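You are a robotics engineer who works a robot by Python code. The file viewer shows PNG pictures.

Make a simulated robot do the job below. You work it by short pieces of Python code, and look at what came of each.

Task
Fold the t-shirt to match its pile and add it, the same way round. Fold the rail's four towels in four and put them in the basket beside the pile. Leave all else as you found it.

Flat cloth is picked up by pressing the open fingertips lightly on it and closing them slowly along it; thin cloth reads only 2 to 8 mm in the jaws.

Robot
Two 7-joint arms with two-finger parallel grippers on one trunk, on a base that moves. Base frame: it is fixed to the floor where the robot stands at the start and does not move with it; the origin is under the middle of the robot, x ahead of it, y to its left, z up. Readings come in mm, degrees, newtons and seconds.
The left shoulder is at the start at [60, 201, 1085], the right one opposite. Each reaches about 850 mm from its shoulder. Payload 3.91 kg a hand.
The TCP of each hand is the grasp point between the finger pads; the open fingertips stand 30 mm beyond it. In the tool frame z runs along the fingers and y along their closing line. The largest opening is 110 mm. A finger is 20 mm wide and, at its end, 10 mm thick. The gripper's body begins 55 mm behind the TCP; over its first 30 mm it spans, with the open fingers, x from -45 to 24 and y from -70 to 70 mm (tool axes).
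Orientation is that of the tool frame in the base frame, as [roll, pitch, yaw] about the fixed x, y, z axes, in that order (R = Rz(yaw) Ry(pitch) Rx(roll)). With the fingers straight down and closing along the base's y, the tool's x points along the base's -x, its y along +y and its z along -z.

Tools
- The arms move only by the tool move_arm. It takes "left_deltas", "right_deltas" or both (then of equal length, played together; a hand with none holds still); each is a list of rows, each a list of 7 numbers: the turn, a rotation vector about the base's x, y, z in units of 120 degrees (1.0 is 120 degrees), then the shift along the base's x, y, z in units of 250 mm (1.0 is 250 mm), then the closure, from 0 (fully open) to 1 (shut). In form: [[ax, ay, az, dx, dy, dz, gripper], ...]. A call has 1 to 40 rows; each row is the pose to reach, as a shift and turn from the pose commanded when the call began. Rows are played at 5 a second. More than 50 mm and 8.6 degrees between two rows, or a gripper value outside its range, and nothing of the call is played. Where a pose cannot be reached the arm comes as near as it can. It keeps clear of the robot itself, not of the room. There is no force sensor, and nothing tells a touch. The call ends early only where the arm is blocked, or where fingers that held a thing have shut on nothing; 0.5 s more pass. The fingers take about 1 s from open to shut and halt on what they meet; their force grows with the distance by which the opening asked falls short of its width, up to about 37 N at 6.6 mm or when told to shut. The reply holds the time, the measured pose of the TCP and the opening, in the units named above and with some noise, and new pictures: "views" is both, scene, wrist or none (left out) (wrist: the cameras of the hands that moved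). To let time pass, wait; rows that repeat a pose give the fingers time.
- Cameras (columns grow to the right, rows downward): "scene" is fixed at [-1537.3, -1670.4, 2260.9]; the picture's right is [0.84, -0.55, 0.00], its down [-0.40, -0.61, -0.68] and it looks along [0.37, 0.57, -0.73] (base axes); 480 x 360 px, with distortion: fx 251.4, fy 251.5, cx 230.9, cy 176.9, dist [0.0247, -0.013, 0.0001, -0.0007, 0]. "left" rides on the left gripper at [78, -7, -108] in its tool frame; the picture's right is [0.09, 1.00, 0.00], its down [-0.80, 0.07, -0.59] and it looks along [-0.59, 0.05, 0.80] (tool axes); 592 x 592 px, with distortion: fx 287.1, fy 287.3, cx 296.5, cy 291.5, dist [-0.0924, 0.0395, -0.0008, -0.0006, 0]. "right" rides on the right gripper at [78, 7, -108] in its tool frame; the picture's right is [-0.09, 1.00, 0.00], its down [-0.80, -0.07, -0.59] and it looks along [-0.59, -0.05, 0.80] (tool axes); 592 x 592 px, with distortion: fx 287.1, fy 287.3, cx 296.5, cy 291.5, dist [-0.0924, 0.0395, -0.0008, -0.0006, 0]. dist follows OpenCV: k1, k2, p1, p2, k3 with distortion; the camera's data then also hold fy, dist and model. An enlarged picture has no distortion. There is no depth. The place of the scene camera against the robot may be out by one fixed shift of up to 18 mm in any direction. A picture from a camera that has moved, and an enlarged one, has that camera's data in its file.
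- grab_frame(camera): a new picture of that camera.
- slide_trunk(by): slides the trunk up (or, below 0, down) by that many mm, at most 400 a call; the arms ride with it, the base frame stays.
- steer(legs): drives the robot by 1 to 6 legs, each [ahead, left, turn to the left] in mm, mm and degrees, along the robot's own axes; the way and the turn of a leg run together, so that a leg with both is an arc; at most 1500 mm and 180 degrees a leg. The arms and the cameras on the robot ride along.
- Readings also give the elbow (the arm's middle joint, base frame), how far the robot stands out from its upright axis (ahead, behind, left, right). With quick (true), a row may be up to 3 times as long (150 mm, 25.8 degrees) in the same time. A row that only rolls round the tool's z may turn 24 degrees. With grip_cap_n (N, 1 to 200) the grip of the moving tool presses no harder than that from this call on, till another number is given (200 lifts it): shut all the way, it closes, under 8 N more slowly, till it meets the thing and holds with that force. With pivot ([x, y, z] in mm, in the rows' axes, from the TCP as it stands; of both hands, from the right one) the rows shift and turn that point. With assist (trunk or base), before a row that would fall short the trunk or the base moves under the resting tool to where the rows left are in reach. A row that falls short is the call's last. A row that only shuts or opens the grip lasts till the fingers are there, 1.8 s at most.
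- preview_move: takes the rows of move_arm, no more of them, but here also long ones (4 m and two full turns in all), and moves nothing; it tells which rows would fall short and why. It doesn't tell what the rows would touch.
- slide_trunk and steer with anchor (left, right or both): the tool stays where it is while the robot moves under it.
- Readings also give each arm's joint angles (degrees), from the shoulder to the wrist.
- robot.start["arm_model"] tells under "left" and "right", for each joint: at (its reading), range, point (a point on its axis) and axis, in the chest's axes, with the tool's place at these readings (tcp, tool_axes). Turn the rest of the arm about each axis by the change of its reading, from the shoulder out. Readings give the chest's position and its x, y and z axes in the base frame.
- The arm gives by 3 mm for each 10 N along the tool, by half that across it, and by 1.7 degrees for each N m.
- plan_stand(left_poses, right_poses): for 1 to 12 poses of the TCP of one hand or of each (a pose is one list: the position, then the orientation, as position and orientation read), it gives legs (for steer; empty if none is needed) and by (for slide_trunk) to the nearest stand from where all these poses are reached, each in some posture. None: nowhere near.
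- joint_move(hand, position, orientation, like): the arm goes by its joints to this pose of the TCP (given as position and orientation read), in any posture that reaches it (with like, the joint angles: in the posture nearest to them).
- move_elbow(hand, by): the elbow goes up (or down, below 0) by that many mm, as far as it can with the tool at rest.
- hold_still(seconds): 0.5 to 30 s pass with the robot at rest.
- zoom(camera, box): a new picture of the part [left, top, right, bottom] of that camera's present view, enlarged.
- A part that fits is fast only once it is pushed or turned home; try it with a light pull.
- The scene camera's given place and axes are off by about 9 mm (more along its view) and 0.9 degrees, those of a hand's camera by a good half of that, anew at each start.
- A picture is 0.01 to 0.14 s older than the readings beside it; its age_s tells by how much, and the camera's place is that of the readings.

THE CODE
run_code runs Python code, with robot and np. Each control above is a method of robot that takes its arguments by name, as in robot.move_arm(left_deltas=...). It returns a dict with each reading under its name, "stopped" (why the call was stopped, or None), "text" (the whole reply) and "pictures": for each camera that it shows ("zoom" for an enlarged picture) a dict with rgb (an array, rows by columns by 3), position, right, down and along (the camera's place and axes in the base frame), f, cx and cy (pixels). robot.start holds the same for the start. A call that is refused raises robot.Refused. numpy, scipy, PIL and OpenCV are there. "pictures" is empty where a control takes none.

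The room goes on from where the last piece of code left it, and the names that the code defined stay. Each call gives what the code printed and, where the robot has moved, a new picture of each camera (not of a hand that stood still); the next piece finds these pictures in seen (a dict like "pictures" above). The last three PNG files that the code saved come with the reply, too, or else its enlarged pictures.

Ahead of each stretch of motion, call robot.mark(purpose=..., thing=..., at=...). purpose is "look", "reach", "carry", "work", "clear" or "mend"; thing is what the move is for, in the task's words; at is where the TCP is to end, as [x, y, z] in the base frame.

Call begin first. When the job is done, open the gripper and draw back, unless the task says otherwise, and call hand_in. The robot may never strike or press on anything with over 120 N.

Request:
begin()

```text
The code runs in /workdir/runs/start0.
t: 0.0
left_position: [372.7, 59.4, 1280.9]
left_orientation: [-180.0, 0.0, 180.0]
left_width: 109.9
left_joint angles: [-45.5, 17.4, -6.2, 71.6, -14.0, 103.7, 37.5]
left_elbow: [131.0, 244.0, 1412.0]
right_position: [334.0, -176.1, 1325.5]
right_orientation: [-180.0, -0.1, -180.0]
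right_width: 109.9
right_joint angles: [-24.1, 3.8, 9.7, 72.7, -18.9, 114.0, 27.8]
right_elbow: [80.0, -309.0, 1405.0]
trunk travel left (down, up): [-529.0, 61.0]
robot x, y, heading: [2.3, 1.0, 0.2]
stands out: [420.0, 290.0, 320.0, 390.0]
chest position: [1.3, -0.3, 1084.5]
chest axes: [[1.0, 0.0, -0.0012], [0.0, 1.0, 0.0003], [0.0012, -0.0003, 1.0]]
at 0 s; pictures: scene, right, left
```

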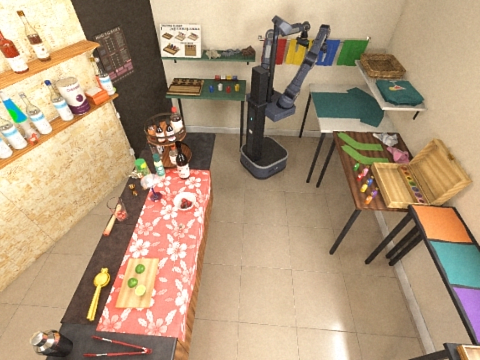

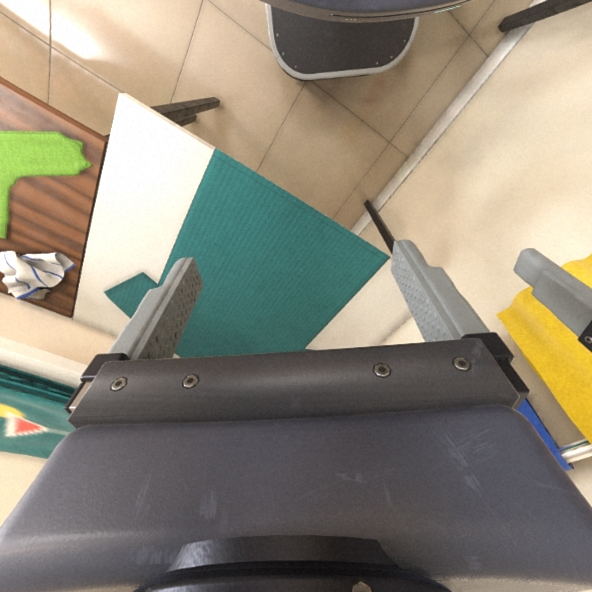

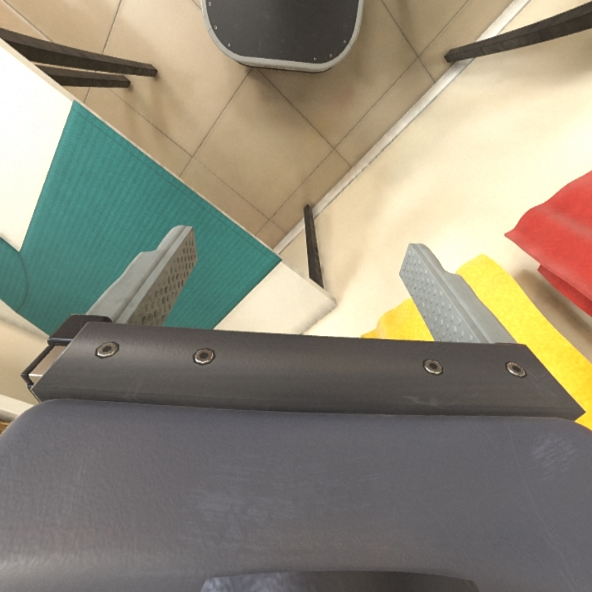

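```python
import numpy as np, cv2, json
from PIL import Image
print({k:(v if k not in('pictures',) else list(v)) for k,v in robot.start.items()})
def save(p,name):
    Image.fromarray(p['rgb']).save(name)
z=robot.zoom(camera='scene',box=[300,40,440,145]); save(z['pictures']['zoom'],'z1.png')
Z1=z['pictures']['zoom']
print({k:v for k,v in Z1.items() if k!='rgb'},Z1['rgb'].shape)
z=robot.zoom(camera='scene',box=[240,10,380,115]); save(z['pictures']['zoom'],'z2.png')
Z2=z['pictures']['zoom']
z=robot.zoom(camera='scene',box=[350,45,430,115]); save(z['pictures']['zoom'],'z3.png')
Z3=z['pictures']['zoom']
```

```text
{'stopped': None, 'text': 't: 0.0\nleft_position: [372.7, 59.4, 1280.9]\nleft_orientation: [-180.0, 0.0, 180.0]\nleft_width: 109.9\nleft_joint angles: [-45.5, 17.4, -6.2, 71.6, -14.0, 103.7, 37.5]\nleft_elbow: [131.0, 244.0, 1412.0]\nright_position: [334.0, -176.1, 1325.5]\nright_orientation: [-180.0, -0.1, -180.0]\nright_width: 109.9\nright_joint angles: [-24.1, 3.8, 9.7, 72.7, -18.9, 114.0, 27.8]\nright_elbow: [80.0, -309.0, 1405.0]\ntrunk travel left (down, up): [-529.0, 61.0]\nrobot x, y, heading: [2.3, 1.0, 0.2]\nstands out: [420.0, 290.0, 320.0, 390.0]\nchest position: [1.3, -0.3, 1084.5]\nchest axes: [[1.0, 0.0, -0.0012], [0.0, 1.0, 0.0003], [0.0012, -0.0003, 1.0]]', 't': 0.0, 'left_position': [372.7, 59.4, 1280.9], 'left_orientation': [-180.0, 0.0, 180.0], 'left_width': 109.9, 'left_joint angles': [-45.5, 17.4, -6.2, 71.6, -14.0, 103.7, 37.5], 'left_elbow': [131.0, 244.0, 1412.0], 'right_position': [334.0, -176.1, 1325.5], 'right_orientation': [-180.0, -0.1, -180.0], 'right_width': 109.9, 'right_joint angles': [-24.1, 3.8, 9.7, 72.7, -18.9, 114.0, 27.8], 'right_elbow': [80.0, -309.0, 1405.0], 'trunk travel left (down, up)': [-529.0, 61.0], 'robot x, y, heading':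 [2.3, 1.0, 0.2], 'stands out': [420.0, 290.0, 320.0, 390.0], 'chest position': [1.3, -0.3, 1084.5], 'chest axes': [[1.0, 0.0, -0.0012], [0.0, 1.0, 0.0003], [0.0012, -0.0003, 1.0]], 'pictures': ['scene', 'right', 'left'], 'arm_model': {'left': {'at': [-45.52, 17.36, -6.23, 71.58, -13.96, 103.71, 37.49], 'range': [[-129.0, 129.0], [-84.0, 118.0], [-147.0, 147.0], [2.0, 152.0], [-164.0, 164.0], [-115.0, 115.0], [-172.0, 172.0]], 'point': [[58.9, 146.5, -150.9], [58.7, 201.8, 0.2], [79.8, 214.7, 98.6], [129.0, 244.9, 328.0], [205.8, 185.8, 351.9], [369.2, 60.2, 402.5], [369.3, 60.2, 332.5]], 'axis': [[-0.0011, 0.3432, 0.9393], [0.7138, 0.6581, -0.2396], [-0.2079, -0.1276, -0.9698], [0.637, 0.7348, -0.2332], [-0.77, 0.5918, -0.2386], [0.6092, 0.793, 0.0011], [-0.002, 0.0001, 1.0]], 'slides': [False, False, False, False, False, False, False], 'tcp': [369.6, 60.2, 197.5], 'tool_axes': [[-1.0, 0.0008, -0.002], [0.0008, 1.0, -0.0001], [0.002, -0.0001, -1.0]]}, 'right': {'at': [-24.14, 3.76, 9.74, 72.72, -18.86, 113.97, 27.81], 'range': [[-129.0, 129.0], [-84.0, 118.0], [-147.0, 147.0], [2.0, 152.0], [-164.0, 164.0], [-115.0, 115.0], [-172.0, 172.0]], 'point': [[58.9, -145.9, -150.8], [58.7, -201.1, 0.4], [64.6, -233.2, 96.4], [78.5, -308.1, 320.4], [159.2, -265.5, 360.9], [330.7, -175.1, 447.1], [330.7, -175.1, 377.1]], 'axis': [[0.0011, 0.3426, -0.9395], [-0.4094, 0.8573, 0.3121], [0.0586, -0.3167, 0.9467], [-0.5575, 0.7763, 0.2942], [0.8082, 0.4264, 0.4063], [-0.4662, 0.8847, -0.0012], [0.0006, -0.001, -1.0]], 'slides': [False, False, False, False, False, False, False], 'tcp': [330.8, -175.3, 242.1], 'tool_axes': [[-1.0, 0.0003, -0.0006], [0.0003, 1.0, -0.001], [0.0006, -0.001, -1.0]]}}}
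{'position': array([-1537.3, -1670.4,  2260.9]), 'right': array([ 0.8366, -0.5478,  0.    ]), 'down': array([-0.4015, -0.6131, -0.6804]), 'along': array([ 0.3727,  0.5692, -0.7329]), 'f': 863.8, 'cx': -234.1, 'cy': 466.9, 'age_s': 0.055} (358, 480, 3)
at 0 s; pictures: z1.png, z2.png, z3.png
```

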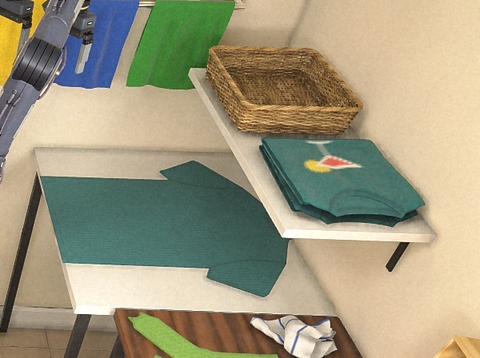

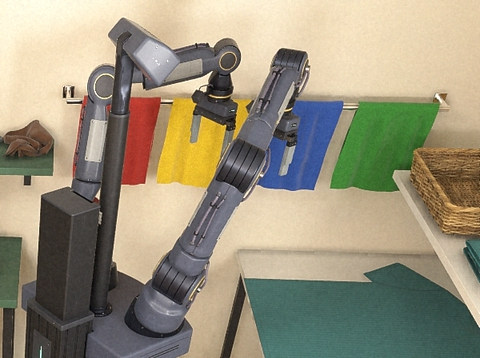

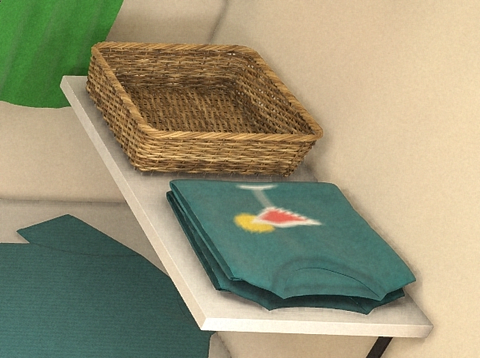

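```python
def zoom(cam,box,name,scale=2):
    p=robot.zoom(camera=cam,box=box)['pictures']['zoom']
    im=Image.fromarray(p['rgb'])
    if scale!=1:
        im=im.resize((int(im.width*scale),int(im.height*scale)),Image.LANCZOS)
        p=dict(p); p['rgb']=np.array(im); p['f']*=scale; p['cx']=(p['cx']+.5)*scale-.5; p['cy']=(p['cy']+.5)*scale-.5
    im.save(name)
    return p
A=zoom('scene',[300,78,400,153],'a.png')
B=zoom('scene',[360,68,430,120],'b.png')
C=zoom('scene',[255,20,375,110],'c.png')
print(robot.start['pictures']['left'].keys())
for c in ('left','right','scene'): print({k:v for k,v in robot.start['pictures'][c].items() if k!='rgb'})
```

```text
dict_keys(['position', 'right', 'down', 'along', 'f', 'cx', 'cy', 'fy', 'dist', 'model', 'age_s', 'rgb'])
{'position': array([ 295.8,   52.7, 1389.2]), 'right': array([-0.0878,  0.9961,  0.0014]), 'down': array([0.8017, 0.0699, 0.5937]), 'along': array([ 0.5913,  0.0533, -0.8048]), 'f': 287.1, 'cx': 296.5, 'cy': 291.5, 'fy': 287.3, 'dist': array([-0.0924,  0.0395, -0.0008, -0.0006,  0.    ]), 'model': 'radial', 'age_s': 0.047}
{'position': array([ 256.8, -169.7, 1434. ]), 'right': array([8.770e-02, 9.962e-01, 2.000e-04]), 'down': array([ 0.8026, -0.0708,  0.5924]), 'along': array([ 0.5901, -0.0517, -0.8057]), 'f': 287.1, 'cx': 296.5, 'cy': 291.5, 'fy': 287.3, 'dist': array([-0.0924,  0.0395, -0.0008, -0.0006,  0.    ]), 'model': 'radial', 'age_s': 0.04}
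{'position': array([-1537.3, -1670.4,  2260.9]), 'right': array([ 0.8366, -0.5478,  0.    ]), 'down': array([-0.4015, -0.6131, -0.6804]), 'along': array([ 0.3727,  0.5692, -0.7329]), 'f': 251.4, 'cx': 230.9, 'cy': 176.9, 'fy': 251.5, 'dist': array([ 0.0247, -0.013 ,  0.0001, -0.0007,  0.    ]), 'model': 'radial', 'age_s': 0.055}
at 0 s; pictures: a.png, b.png, c.png
```

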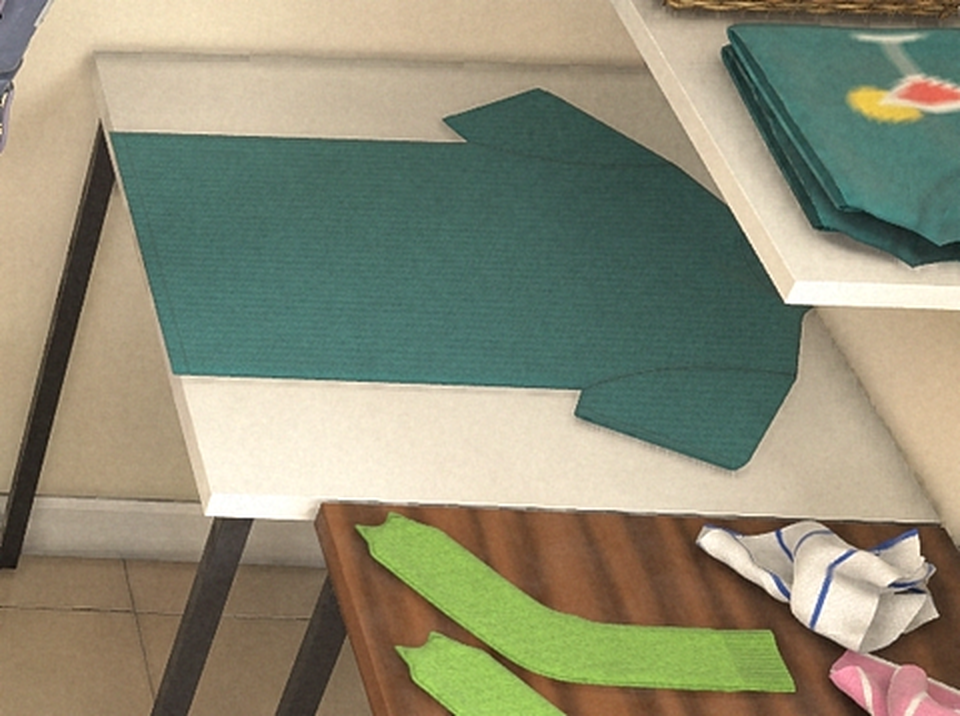

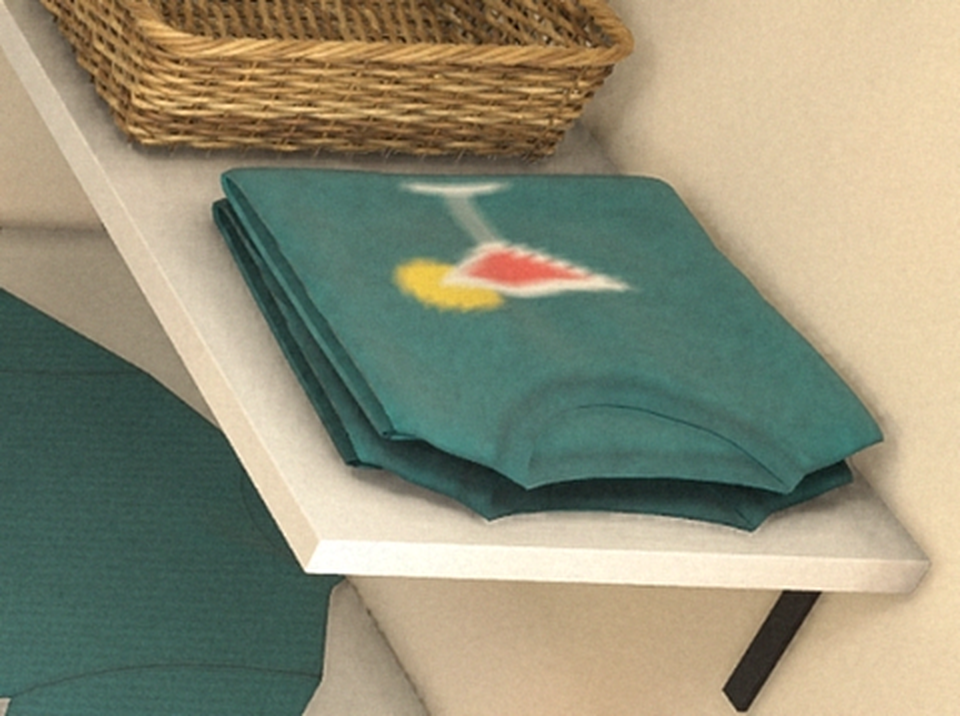

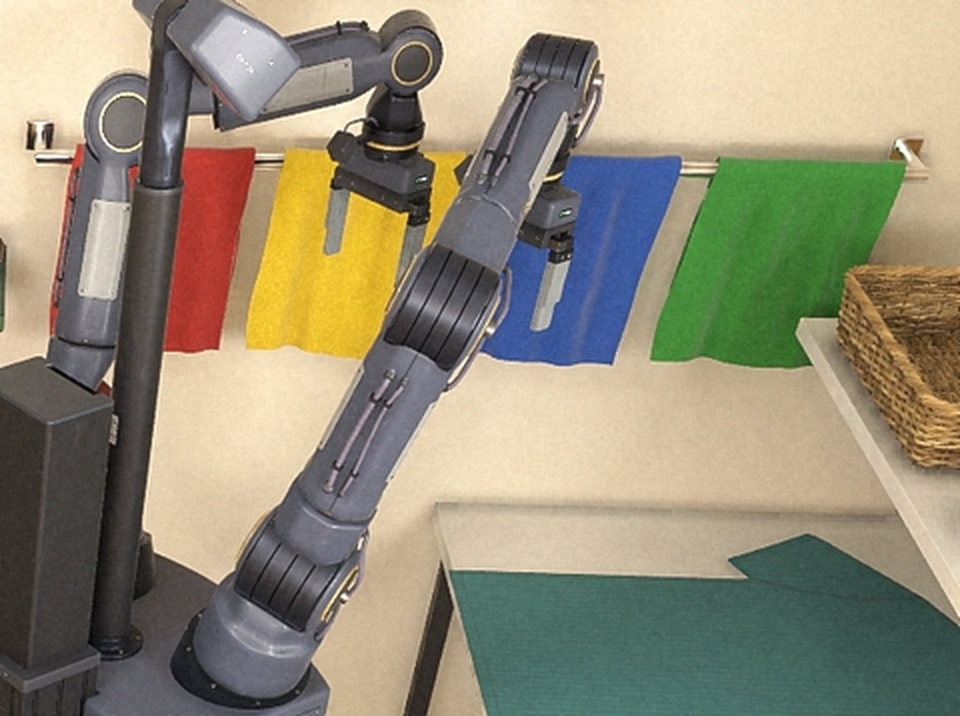

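```python
def ray(p,u,v):
    K=np.array([[p['f'],0,p['cx']],[0,p.get('fy',p['f']),p['cy']],[0,0,1.]])
    if 'dist' in p and p['dist'] is not None:
        xy=cv2.undistortPointsIter(np.array([[[u,v]]],float),K,np.array(p['dist'],float),None,None,(3,100,1e-9))[0,0]
    else: xy=[(u-p['cx'])/p['f'],(v-p['cy'])/p.get('fy',p['f'])]
    d=np.array(p['along'])+xy[0]*np.array(p['right'])+xy[1]*np.array(p['down'])
    return np.array(p['position'],float),d/np.linalg.norm(d)
def onz(p,u,v,z):
    o,d=ray(p,u,v); return o+d*(z-o[2])/d[2]
def tri(*obs):
    M=np.zeros((3,3));b=np.zeros(3);R=[]
    for p,u,v in obs:
        o,d=ray(p,u,v);P=np.eye(3)-np.outer(d,d);M+=P;b+=P@o;R.append((o,P))
    x=np.linalg.solve(M,b)
    return x,[round(float(np.linalg.norm(P@(x-o))),1) for o,P in R]
def proj(p,X):
    d=np.array(X,float)-p['position']
    x=d@p['right']/(d@p['along']);y=d@p['down']/(d@p['along'])
    if 'dist' in p and p['dist'] is not None:
        k1,k2,p1,p2,k3=p['dist'];r2=x*x+y*y;s=1+k1*r2+k2*r2*r2
        x,y=x*s+2*p1*x*y+p2*(r2+2*x*x),y*s+p1*(r2+2*y*y)+2*p2*x*y
    return np.array([p['cx']+p['f']*x,p['cy']+p.get('fy',p['f'])*y])
np.set_printoptions(precision=1,suppress=True,linewidth=160)
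L0=robot.start['pictures']['left'];R0=robot.start['pictures']['right'];S0=robot.start['pictures']['scene']
print('hemR',tri((R0,216,150),(L0,74,100),(A,172,374)),tri((R0,216,150),(L0,74,100)))
print('hemL',tri((R0,389,257),(L0,281,259),(A,110,131)),tri((R0,389,257),(L0,281,259)))
print('tabR',tri((R0,120,94),(A,207,493)))
print('tabL',tri((L0,336,303),(A,95,53)))
print('sleeve',tri((R0,105,292),(A,574,414)))
RZ=zoom('right',[0,0,592,592],'r.png',1.6)
LZ=zoom('left',[0,0,592,592],'l.png',1.6)
LZ2=zoom('left',[350,130,592,420],'l2.png',1.6)
```

```text
hemR (array([ 349.9, -338.9,  815.9]), [3.9, 12.1, 14.7]) (array([ 347.5, -346. ,  787.9]), [2.5, 2.5])
hemL (array([624.7,  31.7, 834.6]), [12.5, 17.0, 19.0]) (array([658.8,  46.7, 759.9]), [1.3, 1.3])
tabR (array([ 238.9, -500.6,  813.6]), [8.3, 8.3])
tabL (array([748.7, 181. , 835.9]), [19.0, 19.0])
sleeve (array([ 600.8, -659.8,  878.7]), [20.8, 20.8])
at 0 s; pictures: r.png, l.png, l2.png
```

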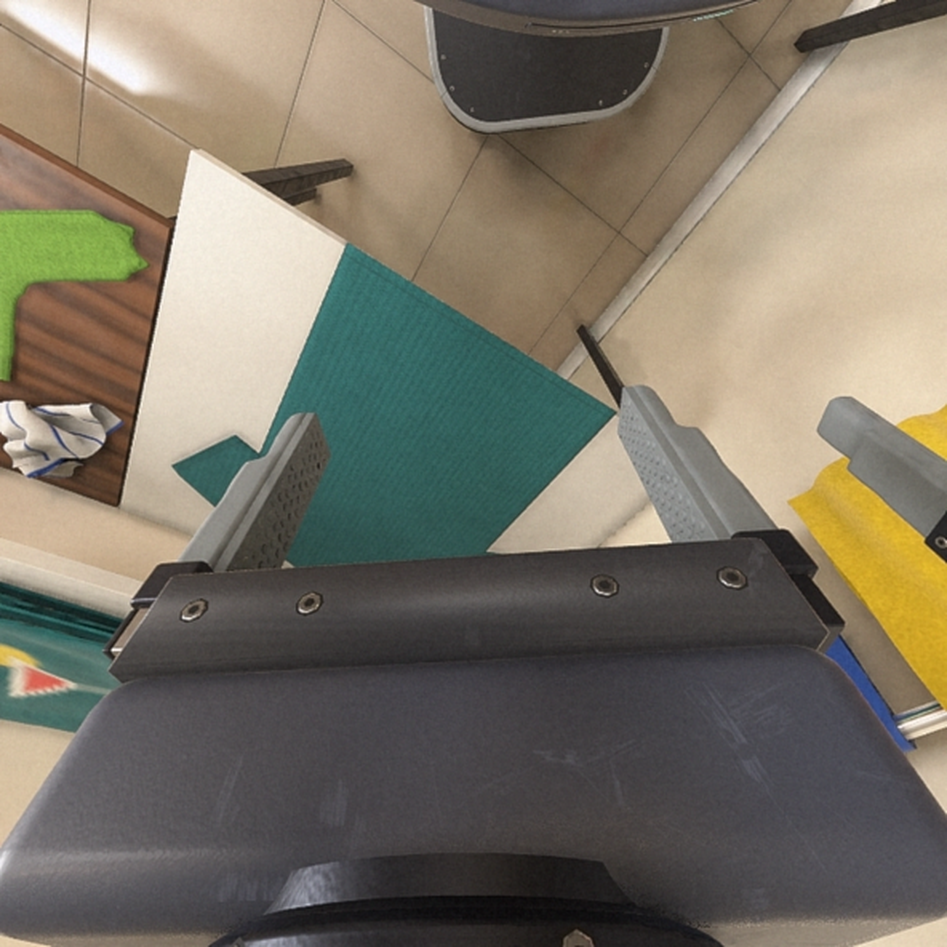

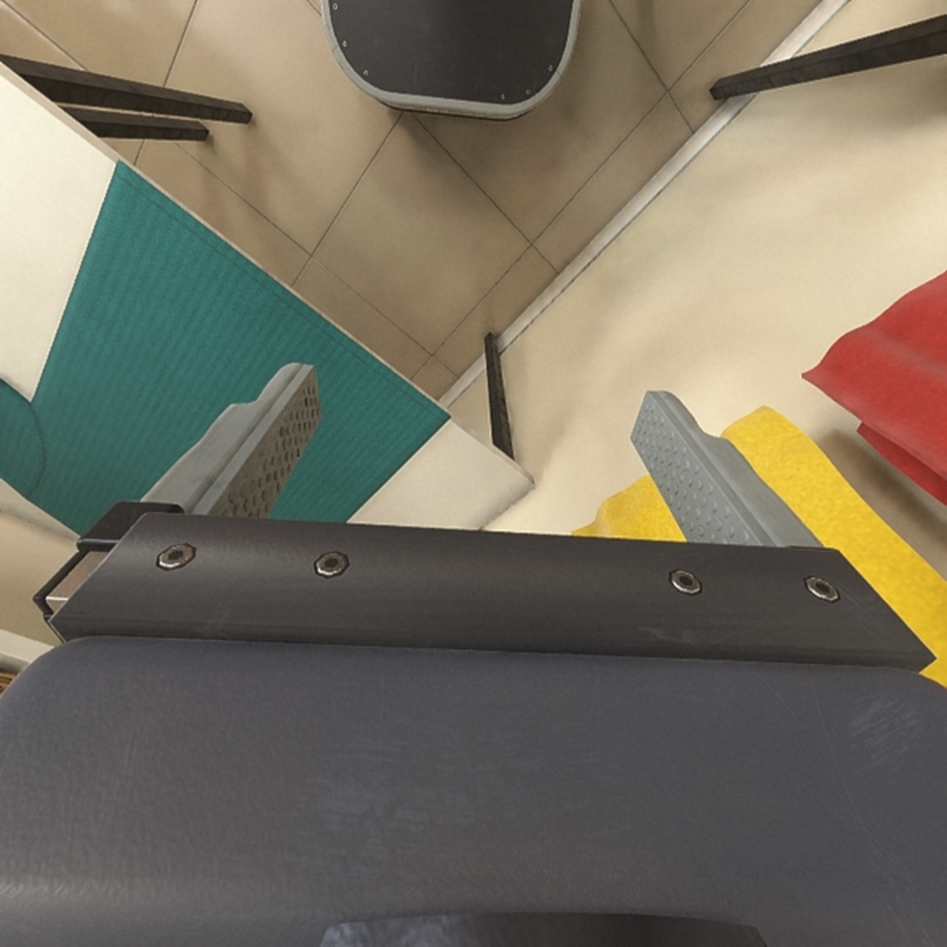

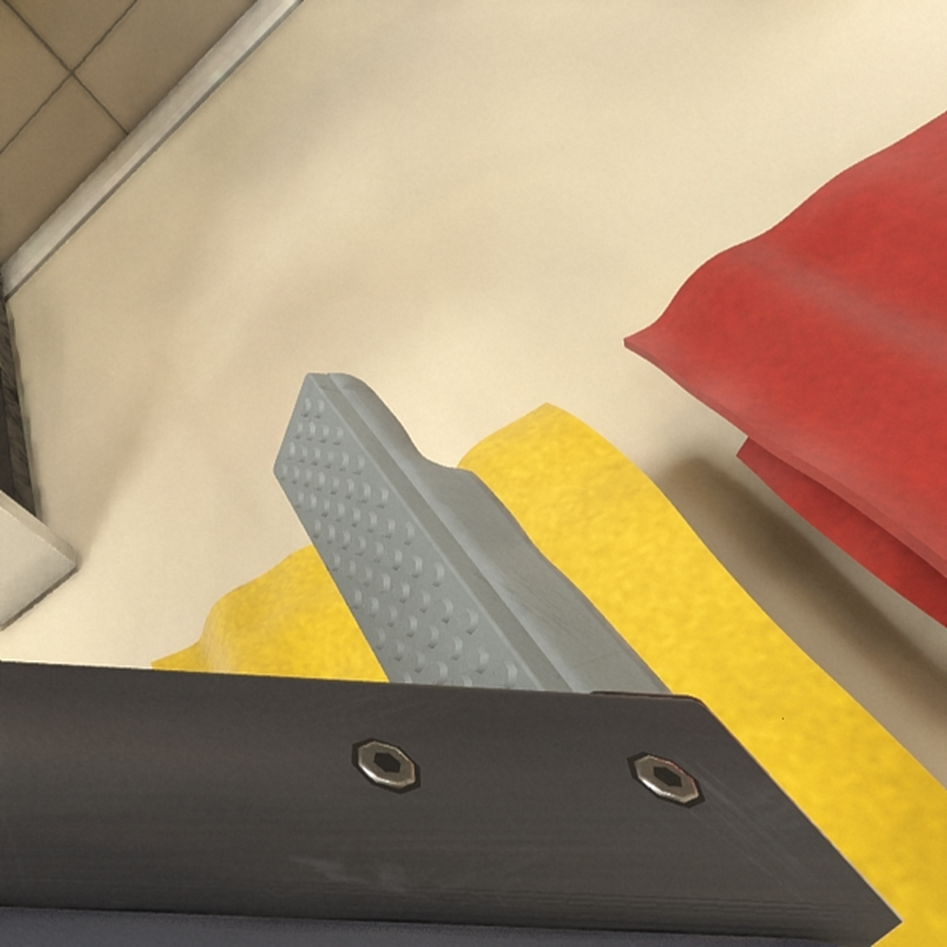

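```python
F=zoom('scene',[230,120,350,210],'f.png')
for nm,p,pts in (('L',LZ,[(402,113),(532,243),(314,254),(434,355),(667,91)]),('R',RZ,[(487,136),(619,232),(751,54),(83,75)])):
    for u,v in pts:
        X=onz(p,u,v,0);print(nm,(u,v),X,proj(F,X))
G=zoom('scene',[150,0,330,135],'g.png')
H=zoom('scene',[320,110,480,230],'h.png')
```

```text
L (402, 113) [ 247.9 -128.2    0. ] [417.3 375.4]
L (532, 243) [508.  242.6   0. ] [389.9 192.7]
L (314, 254) [ 592.5 -387.4    0. ] [690.9 387.9]
L (434, 355) [871.2 -27.5   0. ] [651.4 202.7]
L (667, 91) [149.6 513.7   0. ] [132.9 181.5]
R (487, 136) [ 239.  -132.3    0. ] [414.7 379.1]
R (619, 232) [497.3 238.4   0. ] [386.8 196.1]
R (751, 54) [137.4 514.1   0. ] [127.2 183.8]
R (83, 75) [   32.  -1116.9     0. ] [802.5 899.1]
at 0 s; pictures: f.png, g.png, h.png
```

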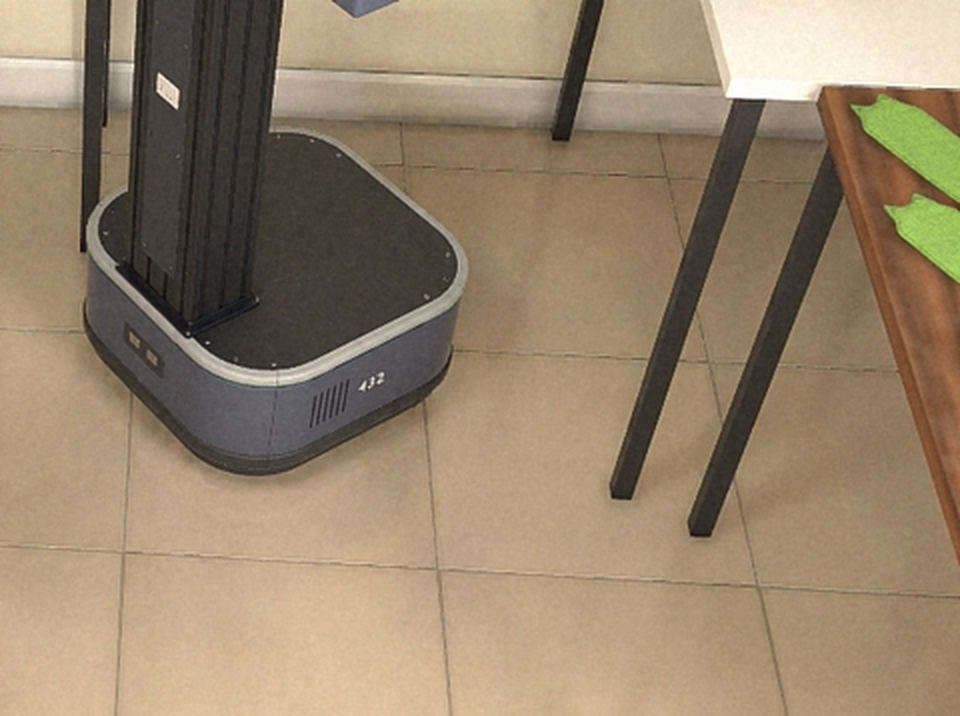

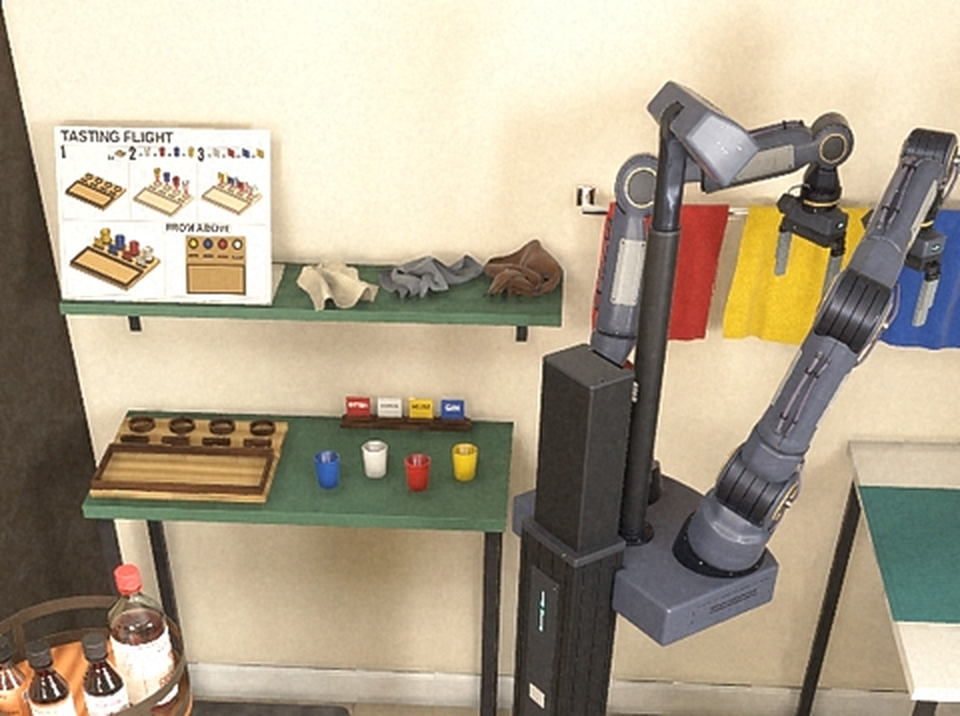

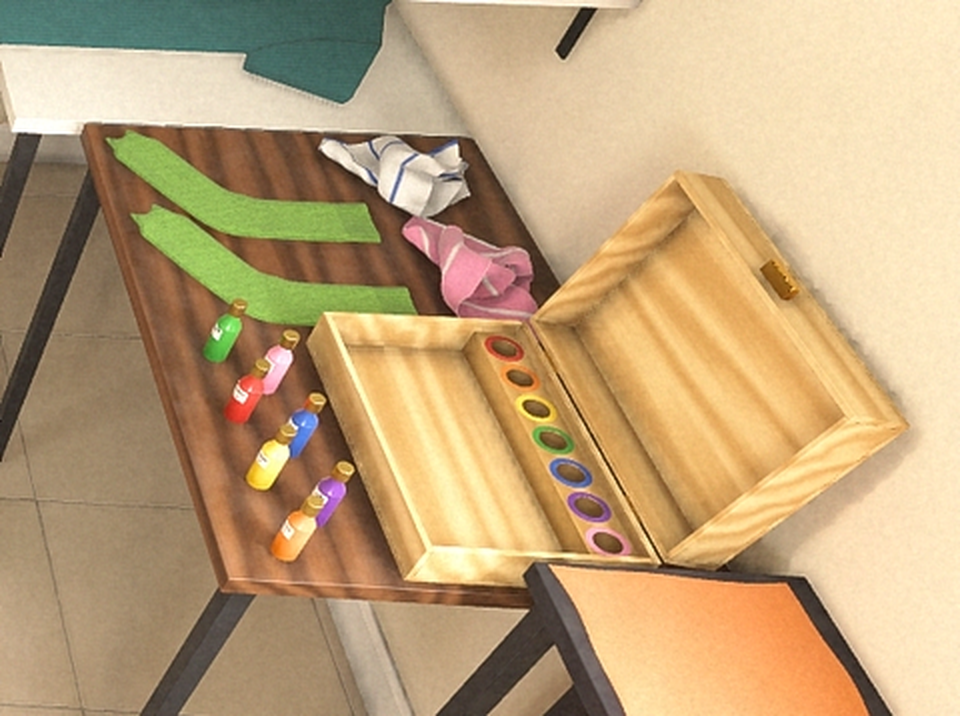

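```python
from scipy.spatial.transform import Rotation as Rot
def RM(o): return Rot.from_euler('xyz',o,degrees=True).as_matrix()
st=robot.start
for h,p in (('left',LZ),('right',RZ)):
    R=RM(st[h+'_orientation']);t=np.array(st[h+'_position'])
    for y in (-55,55):
        for x in (-10,10):
            print(h,x,y,proj(p,t+R@np.array([x,y,30])), proj(C,t+R@np.array([x,y*65/55,30])))
a=zoom('left',[150,200,250,300],'a1.png',1);b=zoom('left',[370,210,470,310],'a2.png',1);c=zoom('right',[140,230,240,330],'a3.png',1);d=zoom('right',[360,210,460,310],'a4.png',1)
Image.fromarray(np.vstack([np.hstack([a['rgb'],b['rgb']]),np.hstack([c['rgb'],d['rgb']])])).save('fing.png')
import os
for n in ('a1','a2','a3','a4'): os.remove(n+'.png')
FZ=(a,b,c,d)
for h,p,y in (('left',a,-55),('left',b,55),('right',c,-55),('right',d,55)):
    R=RM(st[h+'_orientation']);t=np.array(st[h+'_position'])
    for x in (-10,10): print(h,x,y,proj(p,t+R@np.array([x,y,30])))
```

```text
left -10 -55 [321.8 422.3] [392.2 323. ]
left 10 -55 [314.9 372. ] [379.9 326.9]
left -10 55 [614. 444.] [316.7 285.7]
left 10 55 [629.7 397.2] [304.5 289.4]
right -10 -55 [333.6 445. ] [527.5 365.1]
right 10 -55 [318.  398.3] [514.7 369.5]
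right -10 55 [625.2 423.2] [441.7 323.6]
right 10 55 [632.2 373. ] [429.  327.6]
left -10 -55 [286.7 377.1]
left 10 -55 [260.6 187.8]
left -10 55 [104.8 399.4]
left 10 55 [162.9 226.6]
right -10 -55 [388.2 286.4]
right 10 -55 [329.4 111. ]
right -10 55 [204.2 322.2]
right 10 55 [230.  135.7]
at 0 s; pictures: fing.png
```

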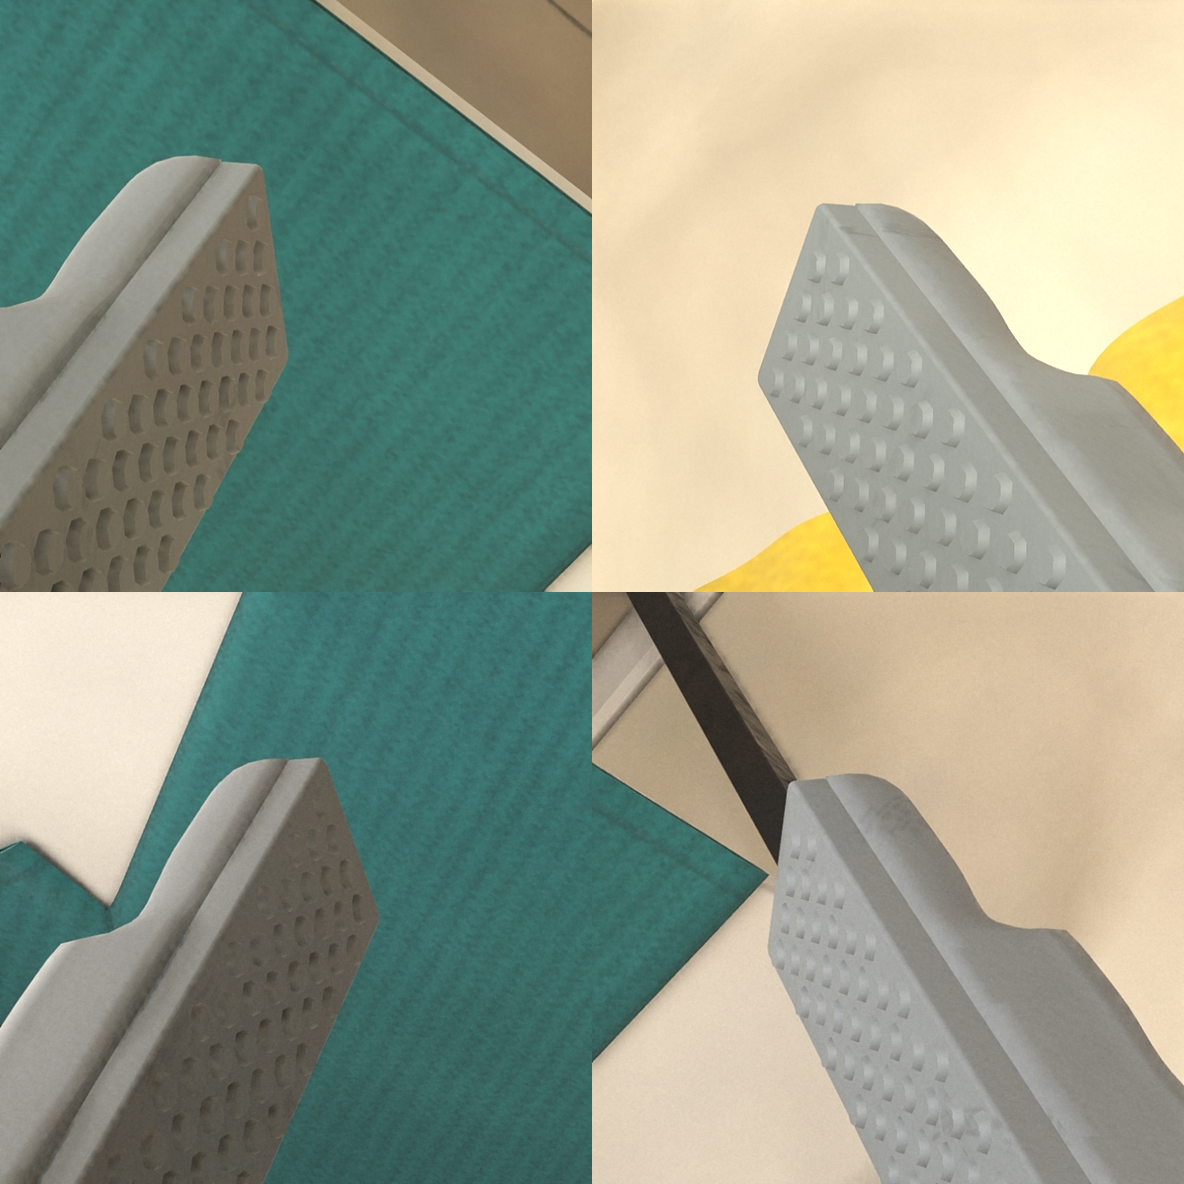

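```python
from scipy.optimize import least_squares
CAL={'scene':np.zeros(6),'left':np.zeros(6),'right':np.zeros(6)}
def corr(p,cam,cal=None):
    c=(cal or CAL)[cam]
    R=np.array([p['right'],p['down'],p['along']],float).T
    U,_,Vt=np.linalg.svd(R);R=U@Vt
    q=dict(p);q['position']=np.array(p['position'],float)+R@c[3:]
    R2=R@Rot.from_rotvec(np.radians(c[:3])).as_matrix()
    q['right'],q['down'],q['along']=R2.T
    return q
def TP(h,v,s=None):
    s=s or st
    return np.array(s[h+'_position'])+RM(s[h+'_orientation'])@np.array(v,float)
# observations: (name or fixed point, cam, pic, u, v, sigma px)
OBS=[]
def ob(n,cam,p,u,v,s=1.5): OBS.append((n,cam,p,u,v,s))
a,b,c,d=FZ
ob(TP('left',[10,-55,30]),'left',a,263,163,6);ob(TP('left',[-10,-55,30]),'left',a,289,361,6)
ob(TP('left',[10,55,30]),'left',b,228,202,6);ob(TP('left',[-10,55,30]),'left',b,165,381,6)
ob(TP('right',[10,-55,30]),'right',c,322,165,6);ob(TP('right',[-10,-55,30]),'right',c,380,324,6)
ob(TP('right',[10,55,30]),'right',d,198,188,6);ob(TP('right',[-10,55,30]),'right',d,175,359,6)
ob(TP('left',[0,60,30]),'scene',C,331,253,3);ob(TP('right',[0,-60,30]),'scene',C,538,329,3)
ob('f1','left',LZ,532,243);ob('f1','right',RZ,619,232);ob('f1','scene',F,403,166,2)
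ob('f2','left',LZ,314,254);ob('f2','scene',F,707,362,2)
ob('f3','left',LZ,434,355);ob('f3','scene',F,667,177,2)
ob('f4','left',LZ,667,91);ob('f4','right',RZ,751,54)
ob('f5','left',LZ,402,113,3);ob('f5','right',RZ,487,136,3)
ob('t_hemR','left',LZ,119,160);ob('t_hemR','right',RZ,347,241);ob('t_hemR','scene',A,172,374,2)
ob('t_hemL','left',LZ,450,414);ob('t_hemL','right',d,177,283,4);ob('t_hemL','scene',A,110,131,2)
ob('t_tabR','right',RZ,193,151);ob('t_tabR','scene',A,207,493,3)
ob('t_tabL','left',LZ,536,485,2);ob('t_tabL','scene',A,95,53,3)
ob('t_slv','right',RZ,172,466);ob('t_slv','scene',A,742,471,6)
ob('t_slv2','right',RZ,237,435);ob('t_slv2','scene',A,574,414,2)
ob('redc','left',LZ,803,375);ob('redc','scene',C,219,350,2)
ob('yelL','left',LZ,765,405);ob('yelL','scene',C,247,348,2)
def BA(verbose=True):
    names=sorted({o[0] for o in OBS if isinstance(o[0],str)})
    X0=[]
    for n in names:
        oo=[(corr(o[2],o[1]),o[3],o[4]) for o in OBS if isinstance(o[0],str) and o[0]==n]
        X0.append(tri(*oo)[0] if len(oo)>1 else onz(*oo[0],800))
    x0=np.concatenate([CAL['scene'],CAL['left'],CAL['right'],[800.],np.ravel(X0)])
    def res(x,det=False):
        cal={'scene':x[:6],'left':x[6:12],'right':x[12:18]};P=dict(zip(names,x[19:].reshape(-1,3)))
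        r=[];D=[]
        for n,cam,p,u,v,s in OBS:
            X=P[n] if isinstance(n,str) else n
            e=(proj(corr(p,cam,cal),X)-[u,v])/s;r+=list(e);D.append((n if isinstance(n,str) else 'fix',cam,e))
        for n in names:
            if n[0]=='f': r.append(P[n][2]/1.)
            if n[:2]=='t_': r.append((P[n][2]-x[18])/1.5)
        r+=list(x[:3]/.7)+list(x[3:6]/10)+list(x[6:9]/.4)+list(x[9:12]/[3,3,5])+list(x[12:15]/.4)+list(x[15:18]/[3,3,5])
        return (D,P,cal) if det else np.array(r)
    s=least_squares(res,x0,loss='soft_l1',f_scale=2)
    D,P,cal=res(s.x,True);CAL.update(cal)
    if verbose:
        for e in D:
            if np.abs(e[2]).max()>1.5: print(e)
        print({k:np.round(v,2).tolist() for k,v in CAL.items()},'table',s.x[18]);print(P)
    return P,s.x[18]
PT,ZT=BA()
```

```text
{'scene': [-0.7, -0.45, 0.13, 1.05, 2.93, 1.68], 'left': [0.44, -0.09, 0.28, -2.95, 2.05, 7.84], 'right': [-0.42, -0.15, 0.13, 2.28, -5.22, -3.19]} table 781.8593747928041
{'f1': array([502.8, 240.5,   0. ]), 'f2': array([ 586.1, -389.2,   -0. ]), 'f3': array([862.5, -31.2,  -0. ]), 'f4': array([146.1, 513.5,   0. ]), 'f5': array([ 243.4, -129.9,   -0. ]), 'redc': array([ 436.6,  350.8, 1032.3]), 't_hemL': array([643.9,  44.4, 782.3]), 't_hemR': array([ 343.9, -346.7,  782. ]), 't_slv': array([ 687.4, -776.4,  781.7]), 't_slv2': array([ 631. , -624.3,  782.3]), 't_tabL': array([772. , 199.6, 781.4]), 't_tabR': array([ 229. , -507.5,  781.4]), 'yelL': array([ 465.7,  328.3, 1036.4])}
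at 0 s; pictures: none, as the robot has not moved
```

```python
TH=-37.5
RW=Rot.from_euler('z',TH,degrees=True).as_matrix()
def W(x): return RW.T@np.array(x,float)   # base -> room
def Bf(x): return RW@np.array(x,float)    # room -> base
def wz(p,cam,u,v,z): return W(onz(corr(p,cam),u,v,z))
def wplane(p,cam,u,v,ax,val):
    o,d=ray(corr(p,cam),u,v);o=W(o);d=W(d);return o+d*(val-o[ax])/d[ax]
def wtri(*obs):
    x,e=tri(*[(corr(p,c),u,v) for p,c,u,v in obs]);return W(x),e
def wproj(p,cam,X): return proj(corr(p,cam),Bf(X))
for k,v in PT.items(): print(k,W(v))
for n,(u,v) in dict(hemL=(110,131),hemR=(172,374),pitL=(467,141),cufL1=(443,120),cufL2=(540,88),shL=(668,163),neckL=(722,201),pitR=(581,390),cufR1=(574,414),cufR2=(742,471),shR=(797,374),neckR=(803,315),tabRfar=(943,524),tabL2=(640,62)).items(): print(n,wz(A,'scene',u,v,782))
print('wall-floor',wz(F,'scene',400,123,0),wz(F,'scene',660,133,0),wz(LZ,'left',555,272,0))
print('legs',wz(F,'scene',621,497,0),wz(F,'scene',561,140,0),wz(F,'scene',700,535,0),wz(LZ,'left',713,92,0),wz(F,'scene',90,251,0))
print('hands',W(st['left_position']),W(st['right_position']))
```

```text
f1 [252.5 496.9   0. ]
f2 [701.9  48.1  -0. ]
f3 [703.3 500.3  -0. ]
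f4 [-196.7  496.3    0. ]
f5 [272.1  45.1  -0. ]
redc [ 132.8  544.1 1032.3]
t_hemL [483.8 427.2 782.3]
t_hemR [483.9 -65.7 782. ]
t_slv [1018.  -197.5  781.7]
t_slv2 [ 880.7 -111.2  782.3]
t_tabL [490.9 628.3 781.4]
t_tabR [ 490.6 -263.3  781.4]
yelL [ 169.6  544.  1036.4]
hemL [484.6 429.8 782. ]
hemR [483.2 -65.2 782. ]
pitL [898.2 434.  782. ]
cufL1 [881.1 481.2 782. ]
cufL2 [1014.3  565.6  782. ]
shL [1117.9  399.   782. ]
neckL [1155.   318.8  782. ]
pitR [899.9 -65.5 782. ]
cufR1 [ 881.8 -108.7  782. ]
cufR2 [1022.9 -195.1  782. ]
shR [1130.7  -21.3  782. ]
neckR [1172.1   90.5  782. ]
tabRfar [1190.7 -268.3  782. ]
tabL2 [1151.6  638.   782. ]
wall-floor [251.2 617.1   0. ] [707.9 620.6   0. ] [260.9 604.3   0. ]
legs [ 532.8 -246.8    0. ] [531.6 588.8   0. ] [ 638.4 -312.8    0. ] [-268.9  580.7    0. ] [-282.1  239.9    0. ]
hands [ 259.5  274.  1280.9] [ 372.2   63.6 1325.5]
at 0 s; pictures: none, as the robot has not moved
```

```python
for xw in (1190,1200): print('shelf corner',wplane(B,'scene',930,562,0,xw),wplane(B,'scene',915,591,0,xw))
K=zoom('scene',[350,42,415,90],'k.png')
T=zoom('scene',[315,25,380,74],'t.png')
RP=zoom('right',[0,340,130,470],'rp.png',1.5)
```

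```text
shelf corner [1190.  -421.3 1134.9] [1190.  -424.1 1117.6]
shelf corner [1200.  -408.  1126.8] [1200.  -410.8 1109.4]
at 0 s; pictures: k.png, t.png, rp.png
```

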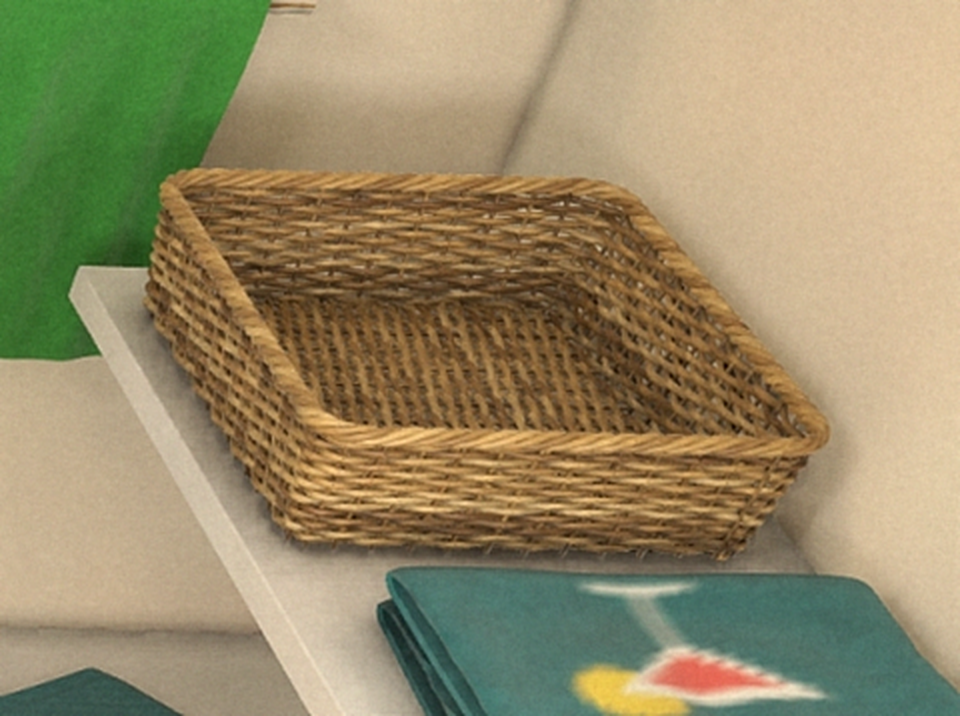

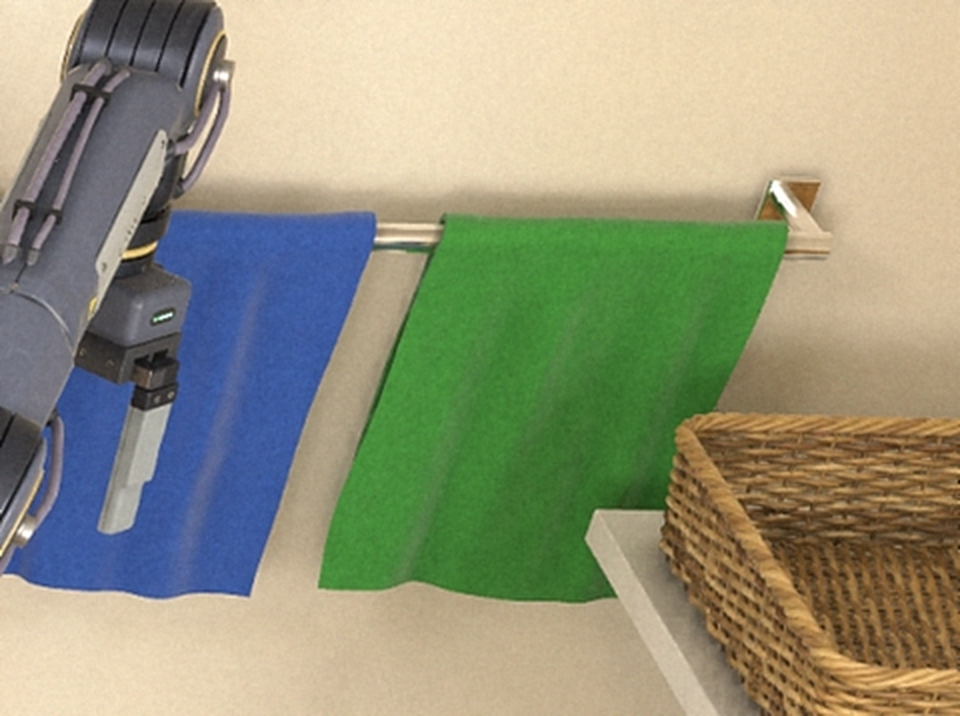

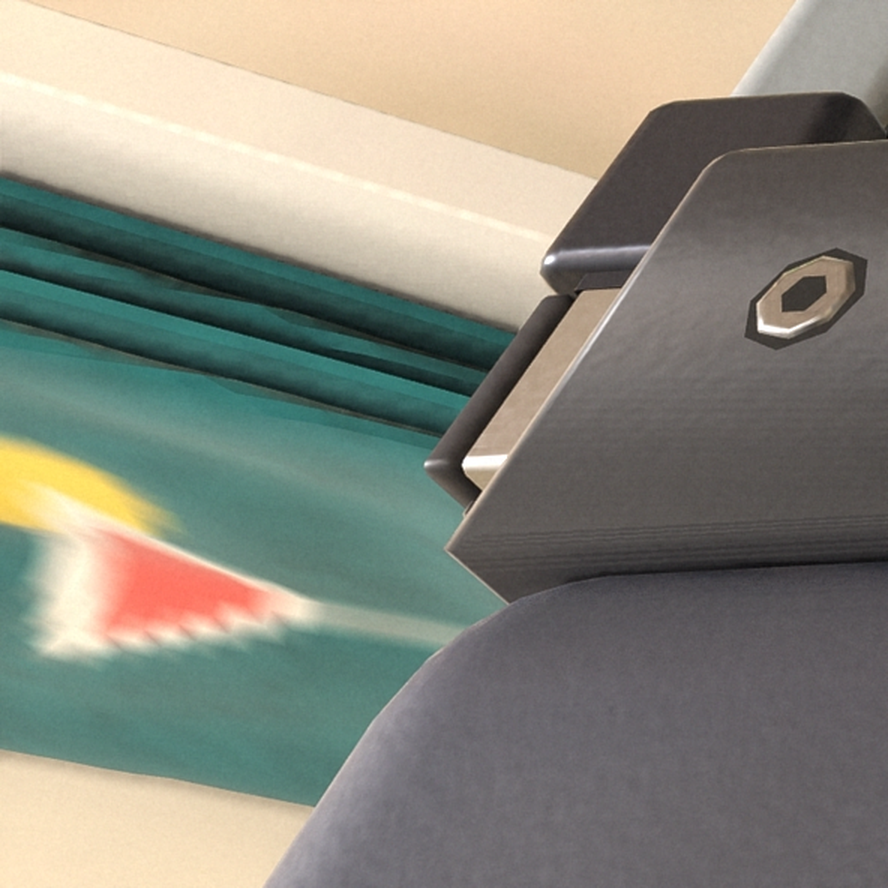

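```python
print('glass apex',wtri((RP,'right',305,612),(B,'scene',487,245)))
print('glass rim far',wtri((RP,'right',38,652),(B,'scene',632,288)))
# shelf front edge: line seen in right cam intersected with scene ray of the corner
for z in (1110,1120,1130,1140):
    print(z,'scene',wz(B,'scene',319,540,z),wz(K,'scene',79,266,z),wz(B,'scene',930,562,z),'right',wz(RP,'right',0,74,z),wz(RP,'right',540,234,z))
```

```text
glass apex (array([1042. , -113.1, 1158.8]), [0.6, 0.6])
glass rim far (array([1100.8, -178.1, 1165.7]), [1.1, 1.1])
1110 scene [ 876.5 -380.5 1110. ] [ 873.9  508.  1110. ] [1220.8 -380.5 1110. ] right [ 890.8 -225.1 1110. ] [ 889.2  -94.6 1110. ]
1120 scene [ 867.1 -396.9 1120. ] [ 864.5  483.9 1120. ] [1208.4 -396.9 1120. ] right [ 872.6 -217.6 1120. ] [ 871.  -91. 1120.]
1130 scene [ 857.7 -413.3 1130. ] [ 855.1  459.7 1130. ] [1196.  -413.3 1130. ] right [ 854.3 -210.  1130. ] [ 852.8  -87.5 1130. ]
1140 scene [ 848.3 -429.7 1140. ] [ 845.7  435.6 1140. ] [1183.6 -429.7 1140. ] right [ 836.1 -202.4 1140. ] [ 834.6  -83.9 1140. ]
at 0 s; pictures: none, as the robot has not moved
```

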